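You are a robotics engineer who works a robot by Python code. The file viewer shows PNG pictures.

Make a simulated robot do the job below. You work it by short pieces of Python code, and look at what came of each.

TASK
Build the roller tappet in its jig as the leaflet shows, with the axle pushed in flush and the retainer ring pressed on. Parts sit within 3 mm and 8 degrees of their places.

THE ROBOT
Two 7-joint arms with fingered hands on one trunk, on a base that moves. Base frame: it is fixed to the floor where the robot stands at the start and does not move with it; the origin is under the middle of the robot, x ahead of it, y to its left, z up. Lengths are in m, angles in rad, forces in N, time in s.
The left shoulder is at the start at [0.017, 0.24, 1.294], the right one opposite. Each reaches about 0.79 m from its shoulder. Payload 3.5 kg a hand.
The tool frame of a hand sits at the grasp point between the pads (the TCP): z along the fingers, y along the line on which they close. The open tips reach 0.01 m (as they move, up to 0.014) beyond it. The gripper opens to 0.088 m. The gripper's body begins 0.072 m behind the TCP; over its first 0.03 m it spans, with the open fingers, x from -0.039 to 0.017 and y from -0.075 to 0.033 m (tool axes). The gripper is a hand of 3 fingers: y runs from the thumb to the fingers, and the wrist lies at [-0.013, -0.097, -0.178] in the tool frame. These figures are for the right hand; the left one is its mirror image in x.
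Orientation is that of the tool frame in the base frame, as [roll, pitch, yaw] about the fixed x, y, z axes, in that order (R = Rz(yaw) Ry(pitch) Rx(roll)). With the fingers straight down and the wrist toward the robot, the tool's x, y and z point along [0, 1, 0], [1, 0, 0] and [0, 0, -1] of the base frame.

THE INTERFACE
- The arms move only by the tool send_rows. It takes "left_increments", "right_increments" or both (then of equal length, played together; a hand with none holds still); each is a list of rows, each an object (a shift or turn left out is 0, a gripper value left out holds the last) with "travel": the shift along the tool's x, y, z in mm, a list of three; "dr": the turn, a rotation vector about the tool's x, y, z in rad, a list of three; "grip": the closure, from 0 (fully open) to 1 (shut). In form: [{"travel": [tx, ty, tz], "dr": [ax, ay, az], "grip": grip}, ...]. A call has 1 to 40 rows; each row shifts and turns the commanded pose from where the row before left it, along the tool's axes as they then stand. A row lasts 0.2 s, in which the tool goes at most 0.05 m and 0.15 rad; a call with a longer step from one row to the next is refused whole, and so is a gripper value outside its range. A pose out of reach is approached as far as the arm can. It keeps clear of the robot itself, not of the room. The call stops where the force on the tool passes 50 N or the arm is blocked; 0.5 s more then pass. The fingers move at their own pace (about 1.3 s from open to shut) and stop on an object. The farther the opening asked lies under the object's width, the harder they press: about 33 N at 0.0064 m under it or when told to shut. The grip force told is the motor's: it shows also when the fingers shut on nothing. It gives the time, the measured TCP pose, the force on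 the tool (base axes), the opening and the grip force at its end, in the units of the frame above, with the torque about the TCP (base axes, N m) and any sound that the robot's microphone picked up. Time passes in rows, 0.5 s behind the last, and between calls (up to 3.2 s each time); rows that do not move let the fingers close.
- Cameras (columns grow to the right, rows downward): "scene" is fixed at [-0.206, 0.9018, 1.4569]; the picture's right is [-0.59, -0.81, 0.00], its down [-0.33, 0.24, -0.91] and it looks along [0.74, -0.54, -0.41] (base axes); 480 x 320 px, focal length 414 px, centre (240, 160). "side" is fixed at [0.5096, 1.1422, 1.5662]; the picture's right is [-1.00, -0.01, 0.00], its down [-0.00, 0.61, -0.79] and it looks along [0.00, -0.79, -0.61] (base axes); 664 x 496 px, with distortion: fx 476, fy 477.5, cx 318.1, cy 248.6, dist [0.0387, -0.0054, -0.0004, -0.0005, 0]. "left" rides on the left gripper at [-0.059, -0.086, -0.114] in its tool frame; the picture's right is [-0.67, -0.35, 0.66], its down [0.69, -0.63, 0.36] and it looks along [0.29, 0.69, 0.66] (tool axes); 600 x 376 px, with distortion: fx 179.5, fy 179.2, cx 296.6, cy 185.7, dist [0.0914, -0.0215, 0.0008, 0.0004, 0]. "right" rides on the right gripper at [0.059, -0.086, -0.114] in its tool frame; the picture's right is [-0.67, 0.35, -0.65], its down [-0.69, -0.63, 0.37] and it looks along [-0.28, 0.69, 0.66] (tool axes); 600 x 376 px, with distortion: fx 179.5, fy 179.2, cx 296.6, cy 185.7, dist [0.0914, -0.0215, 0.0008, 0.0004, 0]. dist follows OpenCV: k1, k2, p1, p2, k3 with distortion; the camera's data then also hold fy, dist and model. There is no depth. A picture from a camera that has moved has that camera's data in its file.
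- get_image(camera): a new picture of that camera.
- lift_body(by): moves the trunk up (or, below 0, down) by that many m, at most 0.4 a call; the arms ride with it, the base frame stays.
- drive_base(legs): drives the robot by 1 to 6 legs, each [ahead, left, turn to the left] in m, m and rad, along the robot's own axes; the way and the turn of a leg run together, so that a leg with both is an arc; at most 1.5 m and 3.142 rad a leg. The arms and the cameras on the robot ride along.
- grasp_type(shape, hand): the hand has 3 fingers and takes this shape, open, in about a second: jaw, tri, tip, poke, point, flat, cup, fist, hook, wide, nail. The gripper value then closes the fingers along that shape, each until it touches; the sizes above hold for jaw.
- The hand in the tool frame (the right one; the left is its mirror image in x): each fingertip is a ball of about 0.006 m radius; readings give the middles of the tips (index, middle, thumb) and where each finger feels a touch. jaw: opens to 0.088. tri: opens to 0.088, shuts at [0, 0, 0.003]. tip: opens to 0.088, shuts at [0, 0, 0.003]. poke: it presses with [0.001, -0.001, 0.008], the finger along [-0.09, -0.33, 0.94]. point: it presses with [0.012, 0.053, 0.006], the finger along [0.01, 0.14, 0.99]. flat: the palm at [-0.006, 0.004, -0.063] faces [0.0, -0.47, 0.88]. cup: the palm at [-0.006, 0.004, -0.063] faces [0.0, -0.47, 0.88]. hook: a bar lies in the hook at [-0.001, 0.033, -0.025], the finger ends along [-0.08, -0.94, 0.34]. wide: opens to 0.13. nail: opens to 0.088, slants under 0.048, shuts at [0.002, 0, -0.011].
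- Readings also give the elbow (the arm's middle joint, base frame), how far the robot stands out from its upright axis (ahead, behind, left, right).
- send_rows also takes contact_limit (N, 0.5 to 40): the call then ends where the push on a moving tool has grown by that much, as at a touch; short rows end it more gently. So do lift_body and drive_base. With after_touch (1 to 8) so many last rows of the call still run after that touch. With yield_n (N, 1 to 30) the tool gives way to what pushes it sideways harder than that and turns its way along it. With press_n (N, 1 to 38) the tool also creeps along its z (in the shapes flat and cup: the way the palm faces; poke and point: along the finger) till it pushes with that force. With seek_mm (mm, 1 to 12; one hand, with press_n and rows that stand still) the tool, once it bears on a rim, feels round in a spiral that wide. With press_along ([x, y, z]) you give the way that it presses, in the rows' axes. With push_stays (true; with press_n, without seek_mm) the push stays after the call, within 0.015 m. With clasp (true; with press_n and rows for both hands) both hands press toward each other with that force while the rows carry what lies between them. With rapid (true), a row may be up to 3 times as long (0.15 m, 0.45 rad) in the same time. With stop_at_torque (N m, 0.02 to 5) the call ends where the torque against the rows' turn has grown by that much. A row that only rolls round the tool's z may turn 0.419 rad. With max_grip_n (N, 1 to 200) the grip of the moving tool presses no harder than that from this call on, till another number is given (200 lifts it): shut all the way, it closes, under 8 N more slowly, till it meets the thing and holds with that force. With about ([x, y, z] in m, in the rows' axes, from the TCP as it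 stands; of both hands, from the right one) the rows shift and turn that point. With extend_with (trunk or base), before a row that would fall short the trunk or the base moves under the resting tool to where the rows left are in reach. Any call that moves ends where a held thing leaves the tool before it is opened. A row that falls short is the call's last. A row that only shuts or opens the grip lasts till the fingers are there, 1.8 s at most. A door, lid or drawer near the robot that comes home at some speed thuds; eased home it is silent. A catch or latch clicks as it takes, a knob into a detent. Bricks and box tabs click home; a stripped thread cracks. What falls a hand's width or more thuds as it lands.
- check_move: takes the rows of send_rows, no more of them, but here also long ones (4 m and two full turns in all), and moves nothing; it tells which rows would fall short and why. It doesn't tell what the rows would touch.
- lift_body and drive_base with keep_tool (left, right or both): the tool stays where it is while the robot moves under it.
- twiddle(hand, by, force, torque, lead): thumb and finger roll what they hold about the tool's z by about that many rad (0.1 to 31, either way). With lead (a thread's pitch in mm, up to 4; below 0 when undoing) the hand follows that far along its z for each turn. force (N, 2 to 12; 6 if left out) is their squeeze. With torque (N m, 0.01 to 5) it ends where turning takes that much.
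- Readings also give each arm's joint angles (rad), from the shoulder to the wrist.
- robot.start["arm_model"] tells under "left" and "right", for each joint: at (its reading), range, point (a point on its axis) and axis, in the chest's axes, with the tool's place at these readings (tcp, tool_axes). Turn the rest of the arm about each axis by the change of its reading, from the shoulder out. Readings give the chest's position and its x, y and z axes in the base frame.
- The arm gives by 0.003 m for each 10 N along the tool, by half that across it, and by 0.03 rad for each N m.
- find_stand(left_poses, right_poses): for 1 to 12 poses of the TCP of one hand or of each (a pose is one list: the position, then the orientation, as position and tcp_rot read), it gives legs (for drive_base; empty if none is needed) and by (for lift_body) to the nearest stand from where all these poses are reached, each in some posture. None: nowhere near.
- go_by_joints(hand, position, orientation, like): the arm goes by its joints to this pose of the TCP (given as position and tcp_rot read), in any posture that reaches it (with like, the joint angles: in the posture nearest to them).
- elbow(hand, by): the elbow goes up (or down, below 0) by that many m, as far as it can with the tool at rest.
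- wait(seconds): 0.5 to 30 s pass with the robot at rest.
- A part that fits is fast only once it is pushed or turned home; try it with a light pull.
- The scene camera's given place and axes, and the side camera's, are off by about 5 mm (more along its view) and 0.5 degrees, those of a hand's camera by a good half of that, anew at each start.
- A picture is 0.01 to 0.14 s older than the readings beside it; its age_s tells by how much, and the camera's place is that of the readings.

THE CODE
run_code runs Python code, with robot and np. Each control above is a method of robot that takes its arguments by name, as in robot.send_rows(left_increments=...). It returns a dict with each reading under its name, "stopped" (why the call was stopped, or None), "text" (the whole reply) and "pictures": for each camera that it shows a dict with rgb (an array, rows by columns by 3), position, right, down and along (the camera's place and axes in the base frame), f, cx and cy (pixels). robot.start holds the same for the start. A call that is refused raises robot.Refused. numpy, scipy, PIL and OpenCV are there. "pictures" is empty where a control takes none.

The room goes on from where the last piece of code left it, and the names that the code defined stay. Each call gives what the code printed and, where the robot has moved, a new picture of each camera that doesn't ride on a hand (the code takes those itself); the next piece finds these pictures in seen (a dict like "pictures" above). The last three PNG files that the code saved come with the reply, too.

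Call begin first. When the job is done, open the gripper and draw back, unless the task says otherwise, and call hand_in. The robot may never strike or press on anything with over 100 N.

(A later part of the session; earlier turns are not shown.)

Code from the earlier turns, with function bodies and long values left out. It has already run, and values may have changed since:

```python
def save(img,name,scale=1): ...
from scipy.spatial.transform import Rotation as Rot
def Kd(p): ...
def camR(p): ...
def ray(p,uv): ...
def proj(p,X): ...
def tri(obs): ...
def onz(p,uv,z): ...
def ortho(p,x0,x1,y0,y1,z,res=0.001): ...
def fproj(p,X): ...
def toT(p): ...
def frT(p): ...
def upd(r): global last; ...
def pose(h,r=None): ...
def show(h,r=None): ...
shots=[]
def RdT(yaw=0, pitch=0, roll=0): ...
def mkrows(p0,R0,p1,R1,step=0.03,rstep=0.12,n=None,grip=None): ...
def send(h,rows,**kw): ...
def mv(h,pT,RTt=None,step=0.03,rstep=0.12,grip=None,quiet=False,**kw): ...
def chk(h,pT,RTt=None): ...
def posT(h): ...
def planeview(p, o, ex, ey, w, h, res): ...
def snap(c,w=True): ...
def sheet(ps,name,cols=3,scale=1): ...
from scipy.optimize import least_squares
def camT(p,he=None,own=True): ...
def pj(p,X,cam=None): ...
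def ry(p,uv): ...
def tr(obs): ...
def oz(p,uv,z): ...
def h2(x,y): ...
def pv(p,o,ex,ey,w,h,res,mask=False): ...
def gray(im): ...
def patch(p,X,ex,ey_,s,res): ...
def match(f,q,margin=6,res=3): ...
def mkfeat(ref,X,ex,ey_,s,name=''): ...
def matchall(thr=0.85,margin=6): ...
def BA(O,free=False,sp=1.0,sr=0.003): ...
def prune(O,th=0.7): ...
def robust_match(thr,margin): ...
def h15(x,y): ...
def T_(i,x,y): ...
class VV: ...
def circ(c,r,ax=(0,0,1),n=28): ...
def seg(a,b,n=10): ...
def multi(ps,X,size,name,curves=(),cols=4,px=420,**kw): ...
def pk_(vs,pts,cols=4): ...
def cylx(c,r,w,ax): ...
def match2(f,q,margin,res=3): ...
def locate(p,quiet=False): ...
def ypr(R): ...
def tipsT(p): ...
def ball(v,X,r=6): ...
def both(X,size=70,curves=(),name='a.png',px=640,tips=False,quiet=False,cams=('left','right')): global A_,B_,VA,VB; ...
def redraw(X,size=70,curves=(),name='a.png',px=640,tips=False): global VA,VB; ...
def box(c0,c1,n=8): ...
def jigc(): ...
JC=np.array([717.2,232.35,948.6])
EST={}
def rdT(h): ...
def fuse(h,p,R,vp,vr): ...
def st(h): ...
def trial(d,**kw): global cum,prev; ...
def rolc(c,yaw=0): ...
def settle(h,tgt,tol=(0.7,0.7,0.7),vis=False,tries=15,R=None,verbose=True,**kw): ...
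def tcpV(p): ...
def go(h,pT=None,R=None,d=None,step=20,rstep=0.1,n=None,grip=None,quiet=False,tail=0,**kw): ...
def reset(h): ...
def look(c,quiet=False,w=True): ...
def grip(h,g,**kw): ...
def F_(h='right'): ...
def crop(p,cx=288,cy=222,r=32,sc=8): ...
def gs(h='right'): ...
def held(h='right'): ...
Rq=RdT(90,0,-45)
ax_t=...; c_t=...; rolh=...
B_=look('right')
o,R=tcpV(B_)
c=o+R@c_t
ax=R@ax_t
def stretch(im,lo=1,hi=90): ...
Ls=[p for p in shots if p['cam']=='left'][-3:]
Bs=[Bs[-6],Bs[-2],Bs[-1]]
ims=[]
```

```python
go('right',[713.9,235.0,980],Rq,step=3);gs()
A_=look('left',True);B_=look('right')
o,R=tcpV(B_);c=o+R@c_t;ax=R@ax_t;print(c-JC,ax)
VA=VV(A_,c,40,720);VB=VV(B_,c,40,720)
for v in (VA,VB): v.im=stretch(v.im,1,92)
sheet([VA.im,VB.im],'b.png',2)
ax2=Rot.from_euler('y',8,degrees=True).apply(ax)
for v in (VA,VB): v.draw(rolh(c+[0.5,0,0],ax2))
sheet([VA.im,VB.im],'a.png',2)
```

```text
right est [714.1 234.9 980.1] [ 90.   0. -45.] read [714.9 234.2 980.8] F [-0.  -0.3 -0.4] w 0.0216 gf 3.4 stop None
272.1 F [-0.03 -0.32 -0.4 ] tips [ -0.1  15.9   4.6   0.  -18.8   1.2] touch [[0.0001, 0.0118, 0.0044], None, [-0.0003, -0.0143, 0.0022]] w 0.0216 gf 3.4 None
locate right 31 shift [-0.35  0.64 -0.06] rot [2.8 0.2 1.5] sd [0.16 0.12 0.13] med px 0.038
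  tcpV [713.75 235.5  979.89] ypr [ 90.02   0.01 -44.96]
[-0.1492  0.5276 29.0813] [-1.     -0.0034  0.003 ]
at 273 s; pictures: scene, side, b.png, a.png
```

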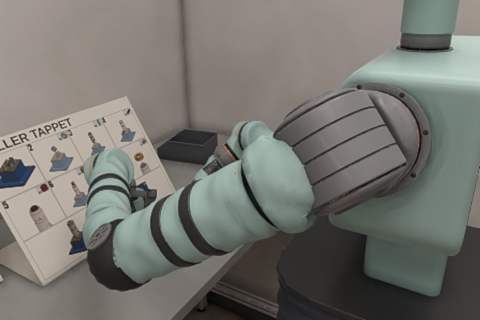

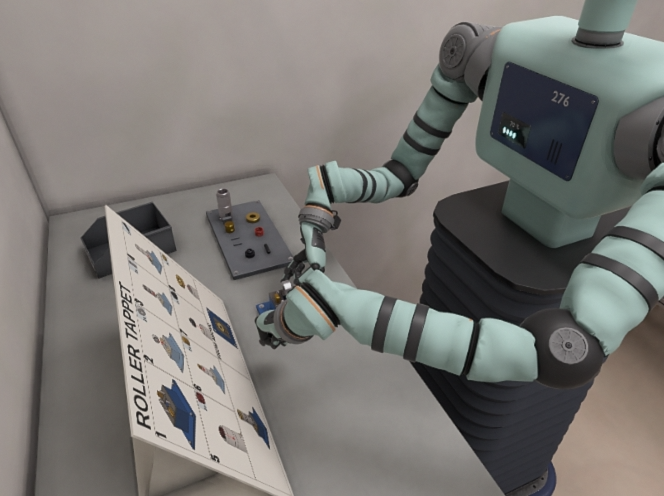

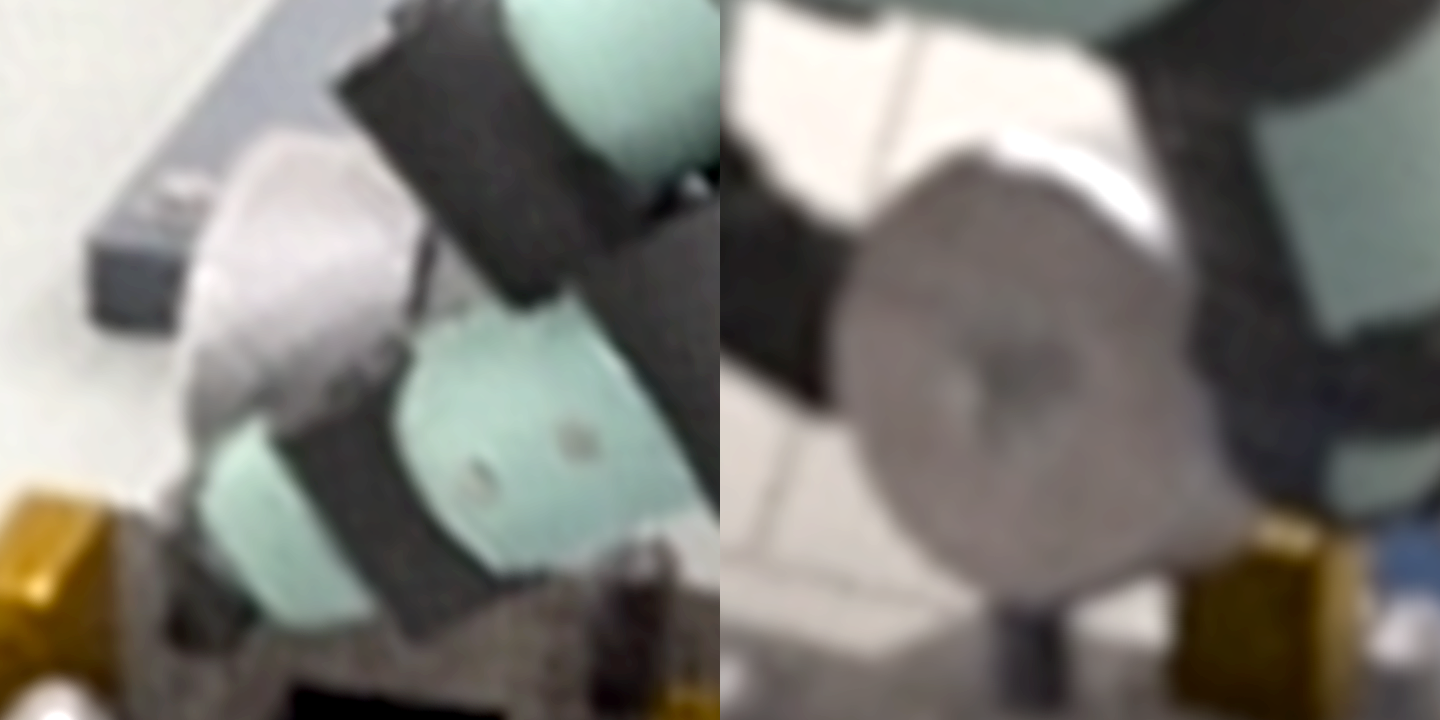

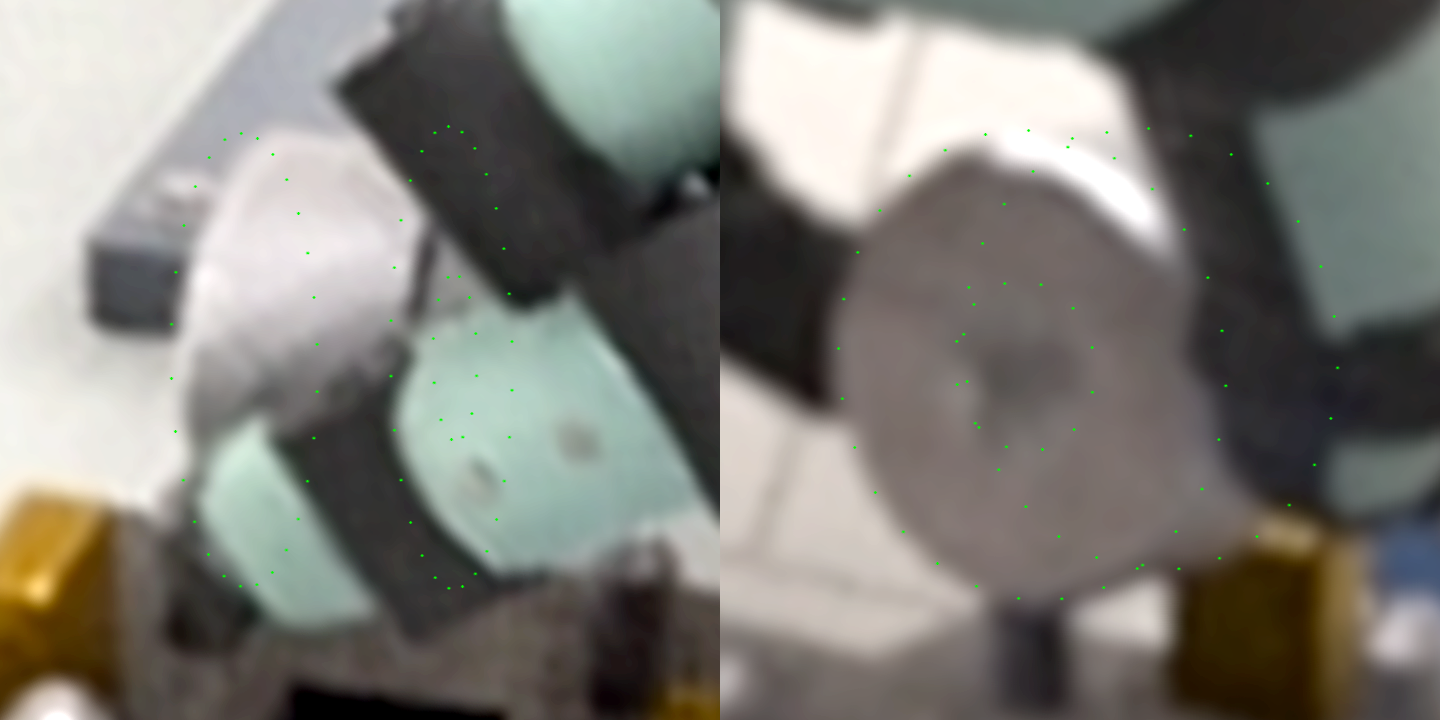

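```python
def axis_of(tilt,yaw): return Rot.from_euler('yz',[tilt,yaw],degrees=True).apply([1.,0,0])
def dcurve(v,C,pts):
    q=v.pj(C);pts=np.array(pts,float)
    a=q;b=np.roll(q,-1,0);ab=b-a
    out=[]
    for p in pts:
        t=np.clip(((p-a)*ab).sum(1)/(ab*ab).sum(1),0,1);d=np.linalg.norm(a+t[:,None]*ab-p,axis=1);out.append(d.min())
    return np.array(out)
def fitrol(data,c0,w=11.8,r=12.5):
    def rs(x):
        a=axis_of(x[3],x[4]);out=[]
        for v,side,pts in data:
            if side=='hole': out.append((v.pj(x[:3]-a*w/2)[0]-pts)*0.5)
            else: out.append(dcurve(v,circ(x[:3]+side*a*w/2,r,a,180),pts))
        return np.concatenate(out+[x[3:]*0.3])
    s=least_squares(rs,np.r_[c0,2,0],diff_step=None,x_scale=[1,1,1,5,5]);print('fit',(s.x[:3]-JC).round(2),s.x[3:].round(1),'rms',np.sqrt((s.fun**2).mean()).round(1),'sd',(4*np.sqrt(np.diag(np.linalg.inv(s.jac.T@s.jac)))).round(2));return s.x
off=np.array([720,0])
data=[(VA,1,[(255,145),(222,200),(195,260),(180,320),(178,380),(185,430),(285,131)]),(VA,-1,[(425,215),(416,260),(410,300)]),
(VB,-1,np.array([(975,152),(920,178),(870,225),(838,300),(830,370),(850,460),(890,540),(950,592),(1020,608)])-off),(VB,1,np.array([(1200,565),(1245,545)])-off),(VB,'hole',np.array([1012,372])-off)]
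x=fitrol(data,c)
VA=VV(A_,c,40,720);VB=VV(B_,c,40,720)
for v in (VA,VB): v.im=stretch(v.im,1,92);v.draw(cylx(x[:3],12.5,11.8,axis_of(*x[3:])))
sheet([VA.im,VB.im],'a.png',2)
```

```text
fit [-0.64  0.74 28.64] [ 4.8 -4.2] rms 3.8 sd [0.18 0.14 0.1  0.74 1.16]
at 273 s; pictures: a.png
```

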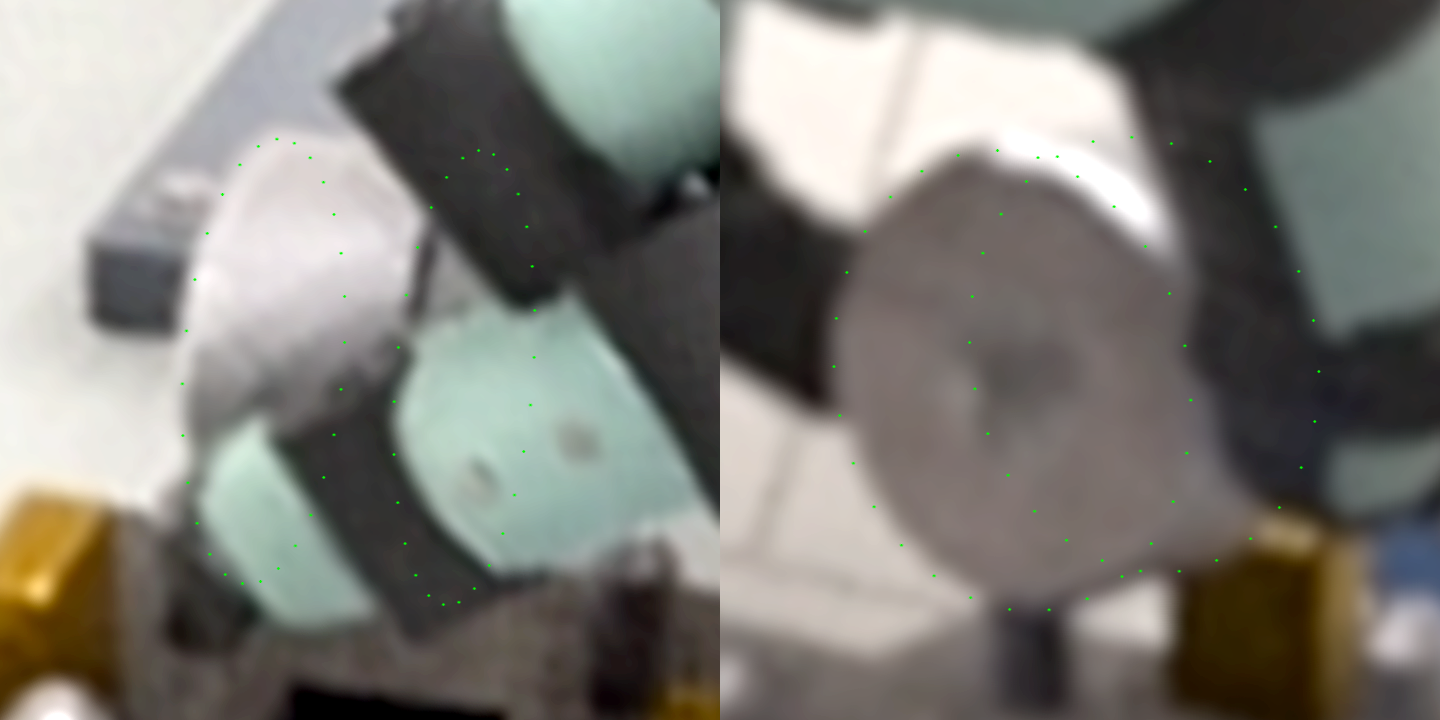

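```python
o,R=tcpV(B_);c_t=R.T@(x[:3]-o);ax_t=-R.T@axis_of(*x[3:])
Rq2=Rot.from_euler('y',-4.5,degrees=True).as_matrix()@Rot.from_euler('z',3.5,degrees=True).as_matrix()@Rq
def tcp_for(c,R): return np.array(c)-R@c_t
go('right',tcp_for(JC+[0.1,0,26],Rq2),Rq2,step=2,rstep=0.03);gs()
A_=look('left',True);B_=look('right')
o,R=tcpV(B_);c=o+R@c_t;ax=R@ax_t;print(c-JC,ax)
VA=VV(A_,c,40,720);VB=VV(B_,c,40,720)
for v in (VA,VB): v.im=stretch(v.im,1,92);v.draw(cylx(c,12.5,11.8,ax))
sheet([VA.im,VB.im],'a.png',2)
```

```text
right est [714.2 234.4 977.1] [ 93.49   0.27 -49.49] read [714.4 233.2 978.3] F [-0.5  0.6 -0.9] w 0.0216 gf 2.4 stop None
274.3 F [-0.49  0.64 -0.9 ] tips [ -0.1  15.9   4.6   0.  -18.8   1.2] touch [[0.0001, 0.0117, 0.004], None, [0.0003, -0.0139, 0.0021]] w 0.0216 gf 2.4 None
locate right 35 shift [0.12 1.51 0.63] rot [ 2.2 -1.5  2.6] sd [0.16 0.1  0.12] med px 0.056
  tcpV [713.74 234.53 977.07] ypr [ 93.44  -0.04 -49.4 ]
[-0.3232 -0.0408 26.0413] [-0.9999  0.0142  0.0067]
at 275 s; pictures: scene, side, a.png
```

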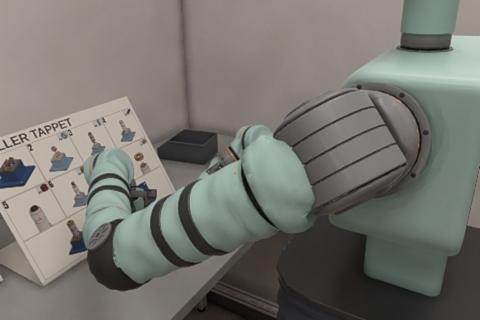

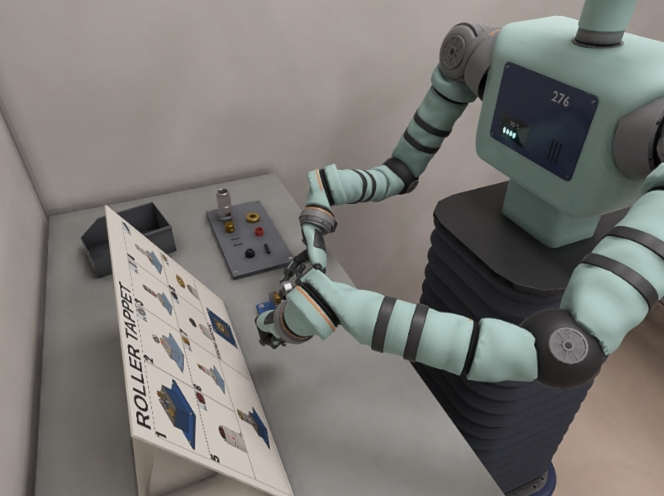

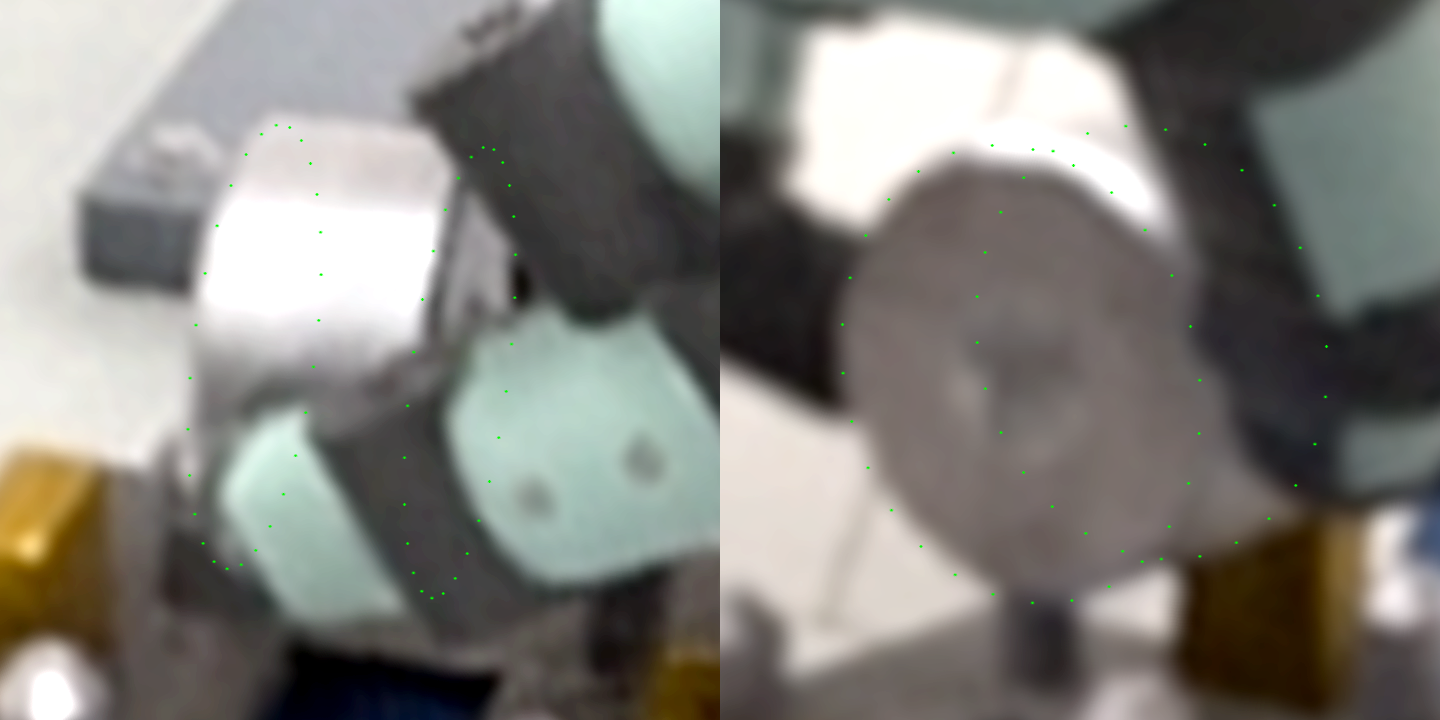

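```python
go('right',tcp_for(JC+[0.25,0,15],Rq2),Rq2,step=2,contact_limit=2.5);gs()
settle('right',tcp_for(JC+[0.25,0,14.3],Rq2),tol=(0.3,0.6,0.7),vis=True,R=Rq2,contact_limit=2.5)
for dz in (12.5,11,9.7,8.5):
    r=go('right',tcp_for(JC+[0.25,0,dz],Rq2),Rq2,step=0.8,contact_limit=2,quiet=True,tail=3);stp=r['stopped'];f=F_()
    B_=look('right',True);o,R=tcpV(B_);c=o+R@c_t;print(dz,(c-JC).round(2),f,F_(),stp)
    if stp or F_()[2]>0.3: break
gs()
A_=look('left',True);ax=R@ax_t
VA=VV(A_,c,40,720);VB=VV(B_,c,40,720)
for v in (VA,VB): v.im=stretch(v.im,1,92);v.draw(cylx(c,12.5,11.8,ax))
sheet([VA.im,VB.im],'a.png',2)
```

```text
right est [714.2 234.4 966. ] [ 93.49   0.28 -49.49] read [713.  232.7 965.4] F [ 0.5  1.1 -0.4] w 0.0216 gf 2.7 stop None
276.9 F [ 0.47  1.1  -0.4 ] tips [ -0.1  15.9   4.6   0.  -18.8   1.2] touch [[-0.0004, 0.0122, 0.0032], None, [0.0004, -0.0144, 0.0021]] w 0.0216 gf 2.7 None
settle 5 err [ 0.19 -0.29  0.05] F [ 0.5 -0.3  0.2]
12.5 [ 0.28  0.43 12.91] [-0.03 -0.13 -0.11] [ 0.21  0.34 -0.32] None
11 [ 0.65  1.14 11.61] [-0.61  0.06  1.39] [-0.37 -0.27  0.78] None
283.6 F [-0.37 -0.27  0.78] tips [ -0.1  15.9   4.6  -0.3 -19.5   2.2] touch [[-0.0001, 0.0117, 0.0036], None, [-0.0001, -0.0149, 0.0024]] w 0.0215 gf 3.1 None
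at 284 s; pictures: scene, side, a.png
```

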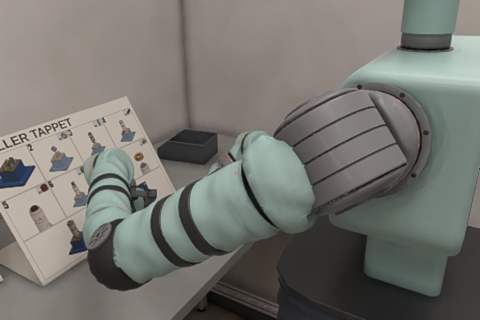

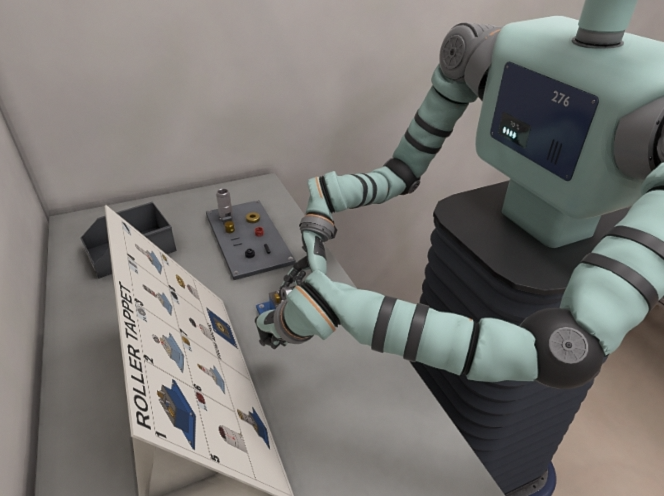

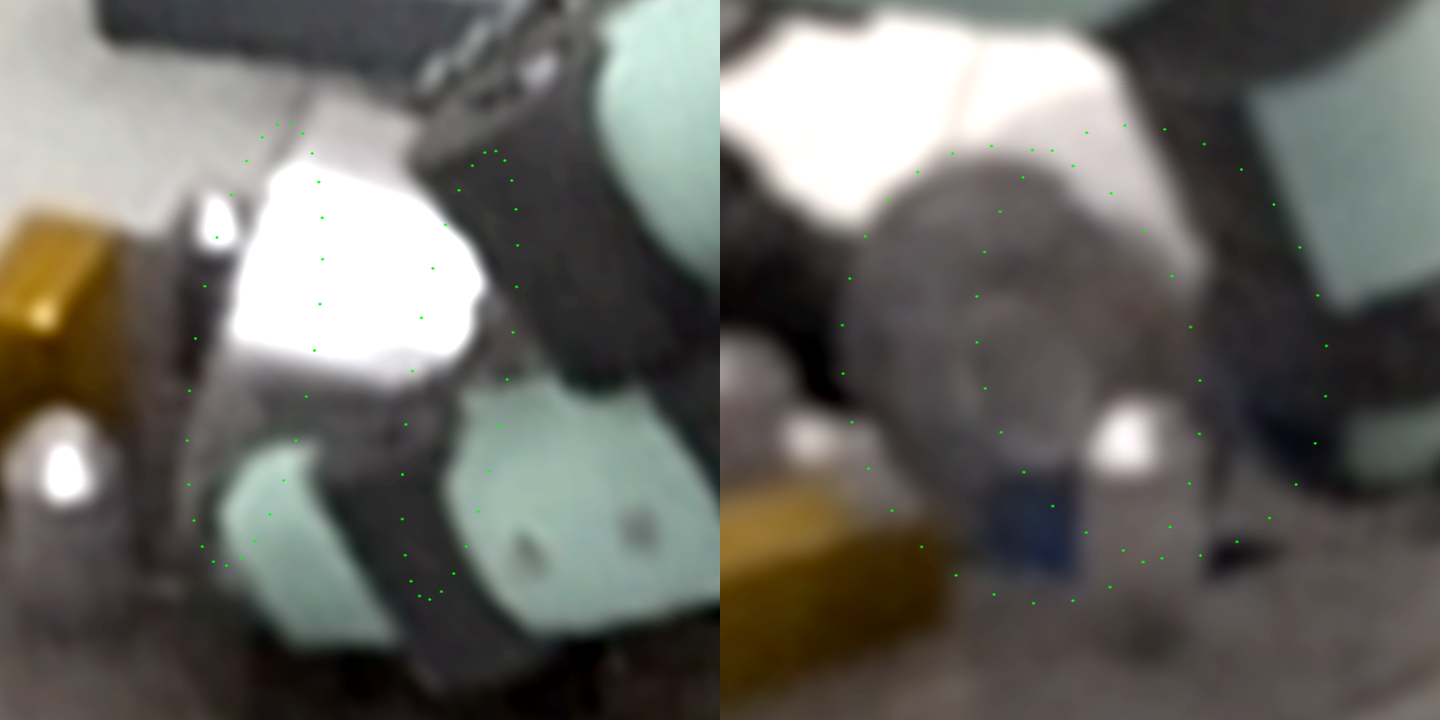

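```python
def rshow(c=None,name='a.png',ax=None):
    global A_,B_,VA,VB
    A_=look('left',True,False);B_=look('right',True,False)
    o,R=tcpV(B_);c=o+R@c_t;print('centre',(c-JC).round(2),F_())
    VA=VV(A_,JC+[0,0,10],40,560);VB=VV(B_,JC+[0,0,10],40,560)
    for v in (VA,VB): v.im=stretch(v.im,1,95);v.draw(box(JC+[-6.8,-9.8,0],JC+[6.8,9.8,0]))
    return [VA.im,VB.im]
ims=[]
for du in (-1.4,-2.8):
    go('right',tcp_for(JC+[du,-0.3,11.3],Rq2),Rq2,step=0.6,contact_limit=3,quiet=True,tail=4);gs();ims+=rshow()
sheet(ims,'a.png',2)
```

```text
285.6 F [0.12 0.18 0.03] tips [ -0.1  15.9   4.6  -0.3 -19.5   2.2] touch [[-0.0008, 0.0117, 0.0041], None, [-0.0002, -0.0148, 0.0023]] w 0.0216 gf 3.4 None
centre [-1.88  0.39 11.85] [0.12 0.18 0.03]
287.2 F [ 0.29 -0.08 -0.13] tips [ -0.1  15.9   4.6  -0.3 -19.5   2.2] touch [[-0.0002, 0.0121, 0.0036], None, [0.0003, -0.015, 0.0018]] w 0.0215 gf 2.7 None
centre [-2.5   0.73 11.73] [ 0.29 -0.08 -0.13]
at 287 s; pictures: scene, side, a.png
```

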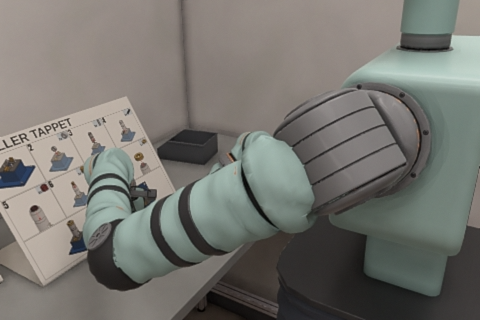

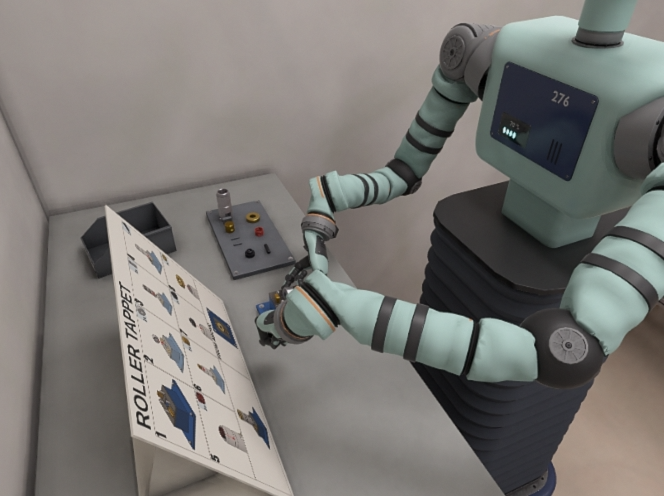

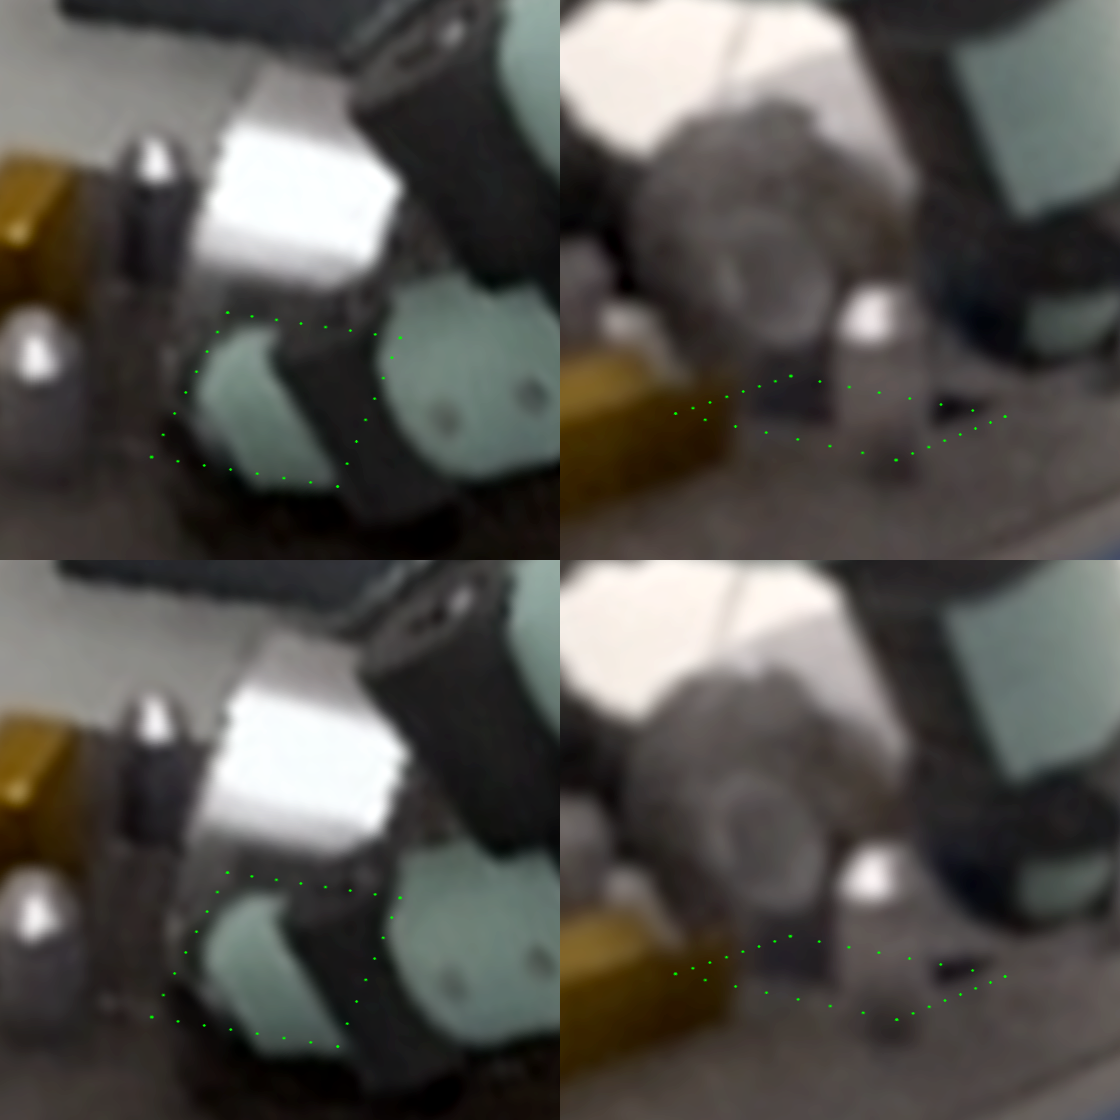

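```python
o,R=tcpV(B_);c=o+R@c_t
oa=np.array([0,560]);ob=np.array([560,560])
data=[(VA,1,np.array([(270,635),(240,680),(212,740),(190,810),(175,880)])-oa),(VA,-1,np.array([(408,755),(395,800),(385,830)])-oa),
(VB,-1,np.array([(730,672),(670,700),(630,770),(635,850),(660,900)])-ob),(VB,'hole',np.array([765,838])-ob)]
x=fitrol(data,c)
def corners(x,w=12.4,r=12.7):
    a=axis_of(x[3],x[4]);dn=np.array([0,0,-1.]);dn=dn-a*(dn@a);dn/=np.linalg.norm(dn)
    print('near',(x[:3]-a*w/2+r*dn-JC).round(2),'far',(x[:3]+a*w/2+r*dn-JC).round(2))
corners(x)
VA=VV(A_,c,40,720);VB=VV(B_,c,40,720)
for v in (VA,VB): v.im=stretch(v.im,1,92);v.draw(cylx(x[:3],12.5,11.8,axis_of(*x[3:])));v.draw(box(JC+[-6.8,-9.8,0],JC+[6.8,9.8,0]),(255,255,0))
sheet([VA.im,VB.im],'a.png',2)
```

```text
fit [-1.3   0.85 12.03] [-12.4   2.1] rms 2.2 sd [0.12 0.23 0.21 0.98 0.63]
near [-4.63  0.73 -1.71] far [7.48 1.17 0.95]
at 287 s; pictures: a.png
```

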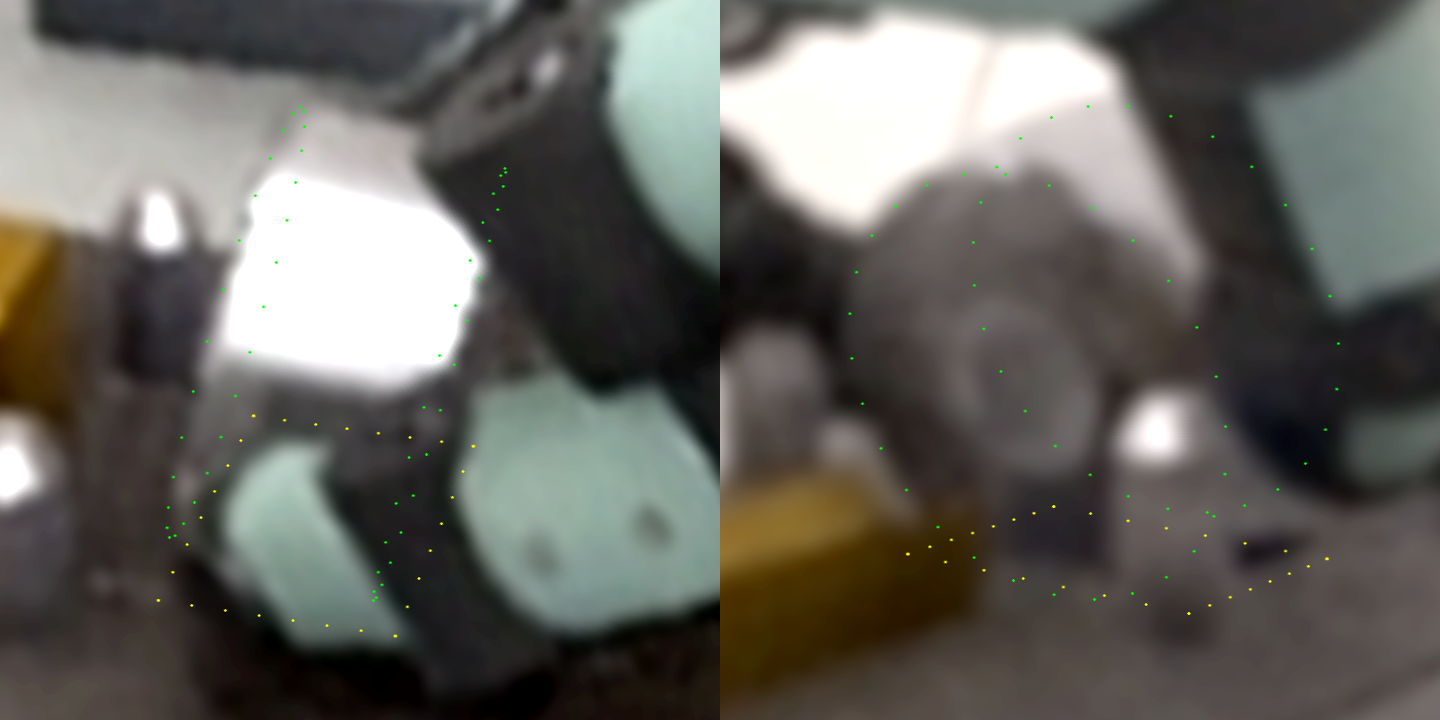

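```python
o,R=tcpV(B_);c_t=R.T@(x[:3]-o);ax_t=-R.T@axis_of(*x[3:]);print(c_t,EST['right'][0]-o)
go('right',tcp_for(JC+[-2.9,0,11.9],Rq2),Rq2,step=0.6,contact_limit=3,quiet=True,tail=4);gs();ims=rshow()
Rq3=Rot.from_euler('y',11,degrees=True).as_matrix()@Rot.from_euler('z',-1.5,degrees=True).as_matrix()@Rq2
go('right',tcp_for(JC+[-0.45,0,10.9],Rq3),Rq3,step=0.6,rstep=0.02,contact_limit=3,quiet=True,tail=4);gs();ims+=rshow()
sheet(ims,'a.png',2)
```

```text
[-1.1237 -2.365   4.581 ] [-0.2413 -0.9431 -0.3621]
288.8 F [ 0.67  0.29 -0.47] tips [ -0.1  15.9   4.6  -0.3 -19.5   2.2] touch [[0.0003, 0.0119, 0.0037], None, [-0.0001, -0.0145, 0.0013]] w 0.0215 gf 2.2 None
centre [-2.47  0.75 12.24] [ 0.67  0.29 -0.47]
292.0 F [ 0.29  0.35 -0.65] tips [ -0.1  15.9   4.6  -0.3 -19.5   2.2] touch [[-0.0002, 0.0121, 0.0039], None, [-0.0004, -0.0145, 0.0022]] w 0.0215 gf 3.3 None
centre [-0.45  0.38 11.83] [ 0.29  0.35 -0.65]
at 292 s; pictures: scene, side, a.png
```

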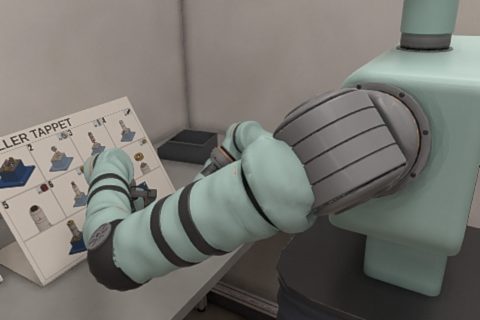

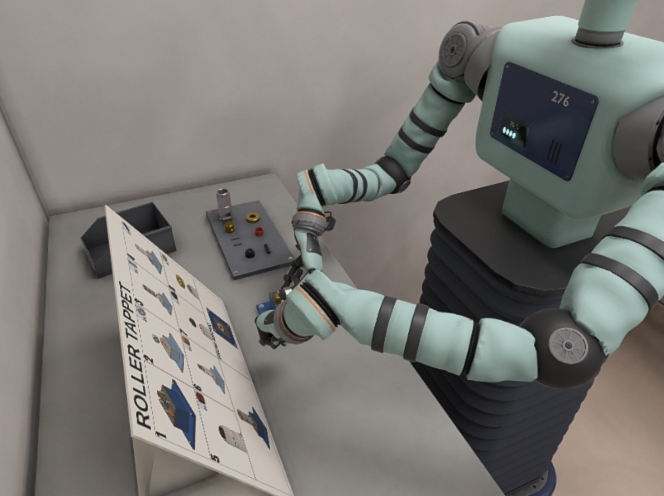

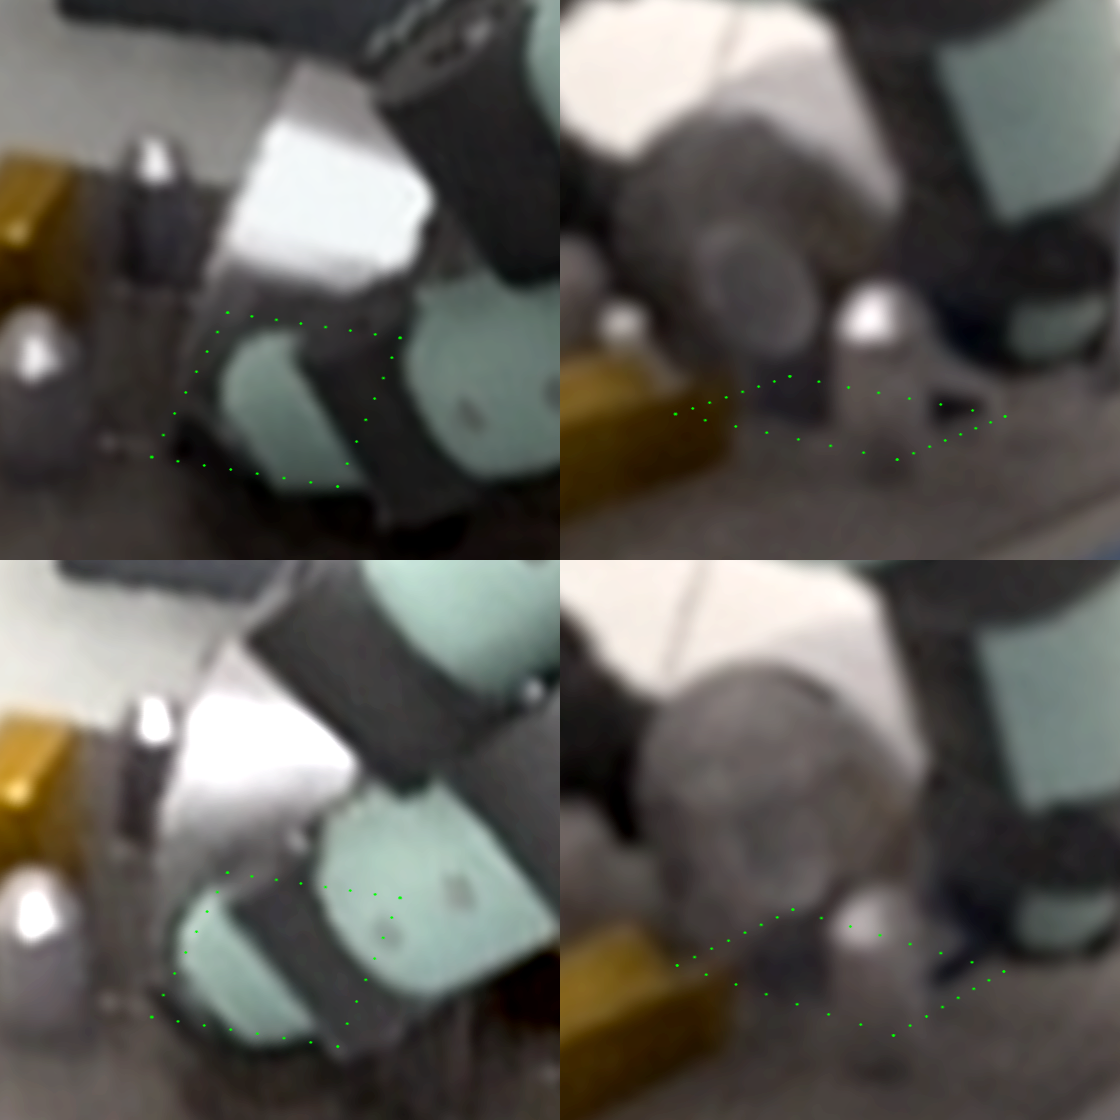

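```python
ims=[]
for dz in (10.0,9.0,8.0):
    r=go('right',tcp_for(JC+[-0.6,-0.2,dz],Rq3),Rq3,step=0.6,contact_limit=2.5,quiet=True,tail=5);gs();f=F_();ims+=rshow()
    if r['stopped'] or f[2]>0.4: break
sheet(ims[-4:],'a.png',2)
```

```text
293.6 F [ 0.25  0.02 -0.62] tips [ -0.1  15.9   4.6  -0.3 -19.5   2.2] touch [[-0.0004, 0.0119, 0.0037], None, [0.0, -0.0138, 0.0017]] w 0.0215 gf 3.0 None
centre [-0.28  0.56 10.66] [ 0.25  0.02 -0.62]
295.2 F [0.57 0.07 0.19] tips [ -0.1  15.9   4.6  -0.7 -17.9   2.2] touch [[-0.0002, 0.0117, 0.0044], None, [0.001, -0.0139, 0.0021]] w 0.0215 gf 2.8 None
centre [-0.52  0.62  9.87] [0.57 0.07 0.19]
296.9 F [0.99 0.22 2.42] tips [  0.3  14.6   4.3  -0.9 -18.    1.9] touch [[-0.0005, 0.0122, 0.0042], None, [-0.0007, -0.0137, 0.0022]] w 0.019 gf 6.8 stopped in row 6 (right hand): the force on the tool changed by as much as was asked; the commanded pose now lies on the row's line, as far along as the tool got
centre [-0.31  0.63  8.34] [0.99 0.22 2.42]
at 297 s; pictures: scene, side, a.png
```

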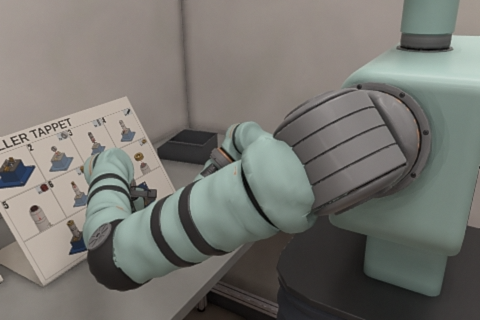

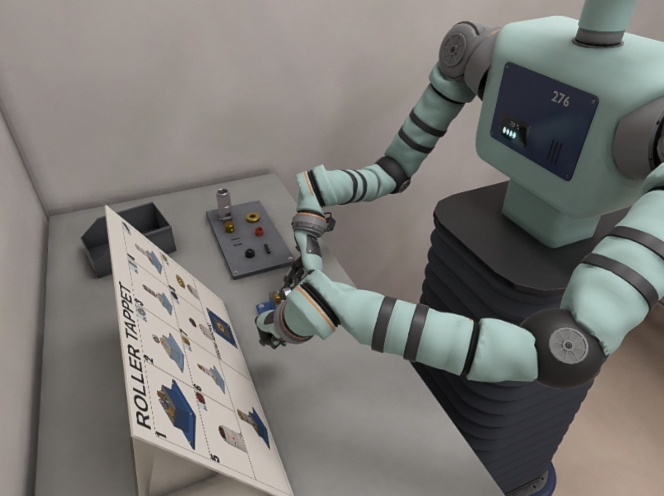

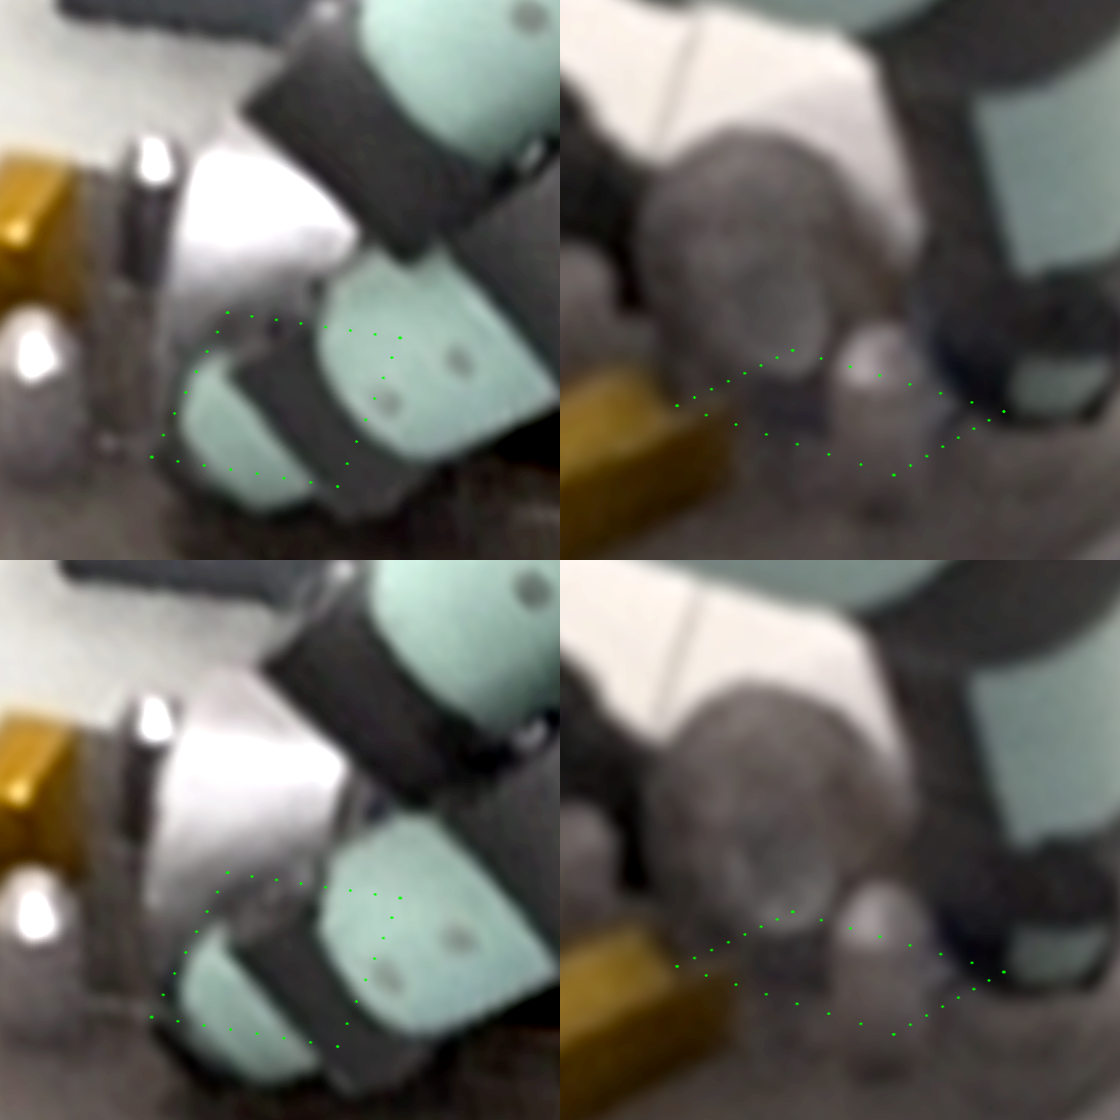

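```python
r=grip('right',0.62,max_grip_n=7);send('right',[{}]*2);gs()
go('right',d=(0,0,30),step=5,contact_limit=3);gs()
A_=look('left',True);B_=look('right',True)
c=JC+[0,0,8.5]
VA=VV(A_,c,44,720);VB=VV(B_,c,44,720)
for v in (VA,VB): v.im=stretch(v.im,1,97);v.draw(cylx(c,12.5,11.8,(1,0,0)));v.draw(box(JC+[-6.8,-9.8,0],JC+[6.8,9.8,0]),(255,255,0))
sheet([VA.im,VB.im],'a.png',2)
```

```text
right est [713.2 234.8 959.8] [ 92.14  -0.3  -38.36] read [713.4 233.1 959.3] F [-1.1 -0.1  0.3] w 0.0327 gf 0.1 stop None
[('right_fingertips', [[-0.0007, 0.0222, 0.0035], [-0.0068, -0.0032, -0.0395], [-0.0003, -0.0212, 0.0022]]), ('right_touch', [None, None, [0.0027, -0.0229, 0.0101]])] []
299.1 F [-0.12 -0.19  0.18] tips [ -0.7  22.2   3.5   1.  -24.1   1.7] touch None w 0.0349 gf 0.0 None
right est [713.  234.8 989.9] [ 92.14  -0.3  -38.36] read [712.5 235.  990.2] F [-0.5 -0.1 -0.3] w 0.034 gf 0.0 stop None
300.7 F [-0.49 -0.12 -0.3 ] tips [ -0.1  23.    3.1  -0.2 -24.2   2.6] touch None w 0.034 gf 0.0 None
at 302 s; pictures: scene, side, a.png
```

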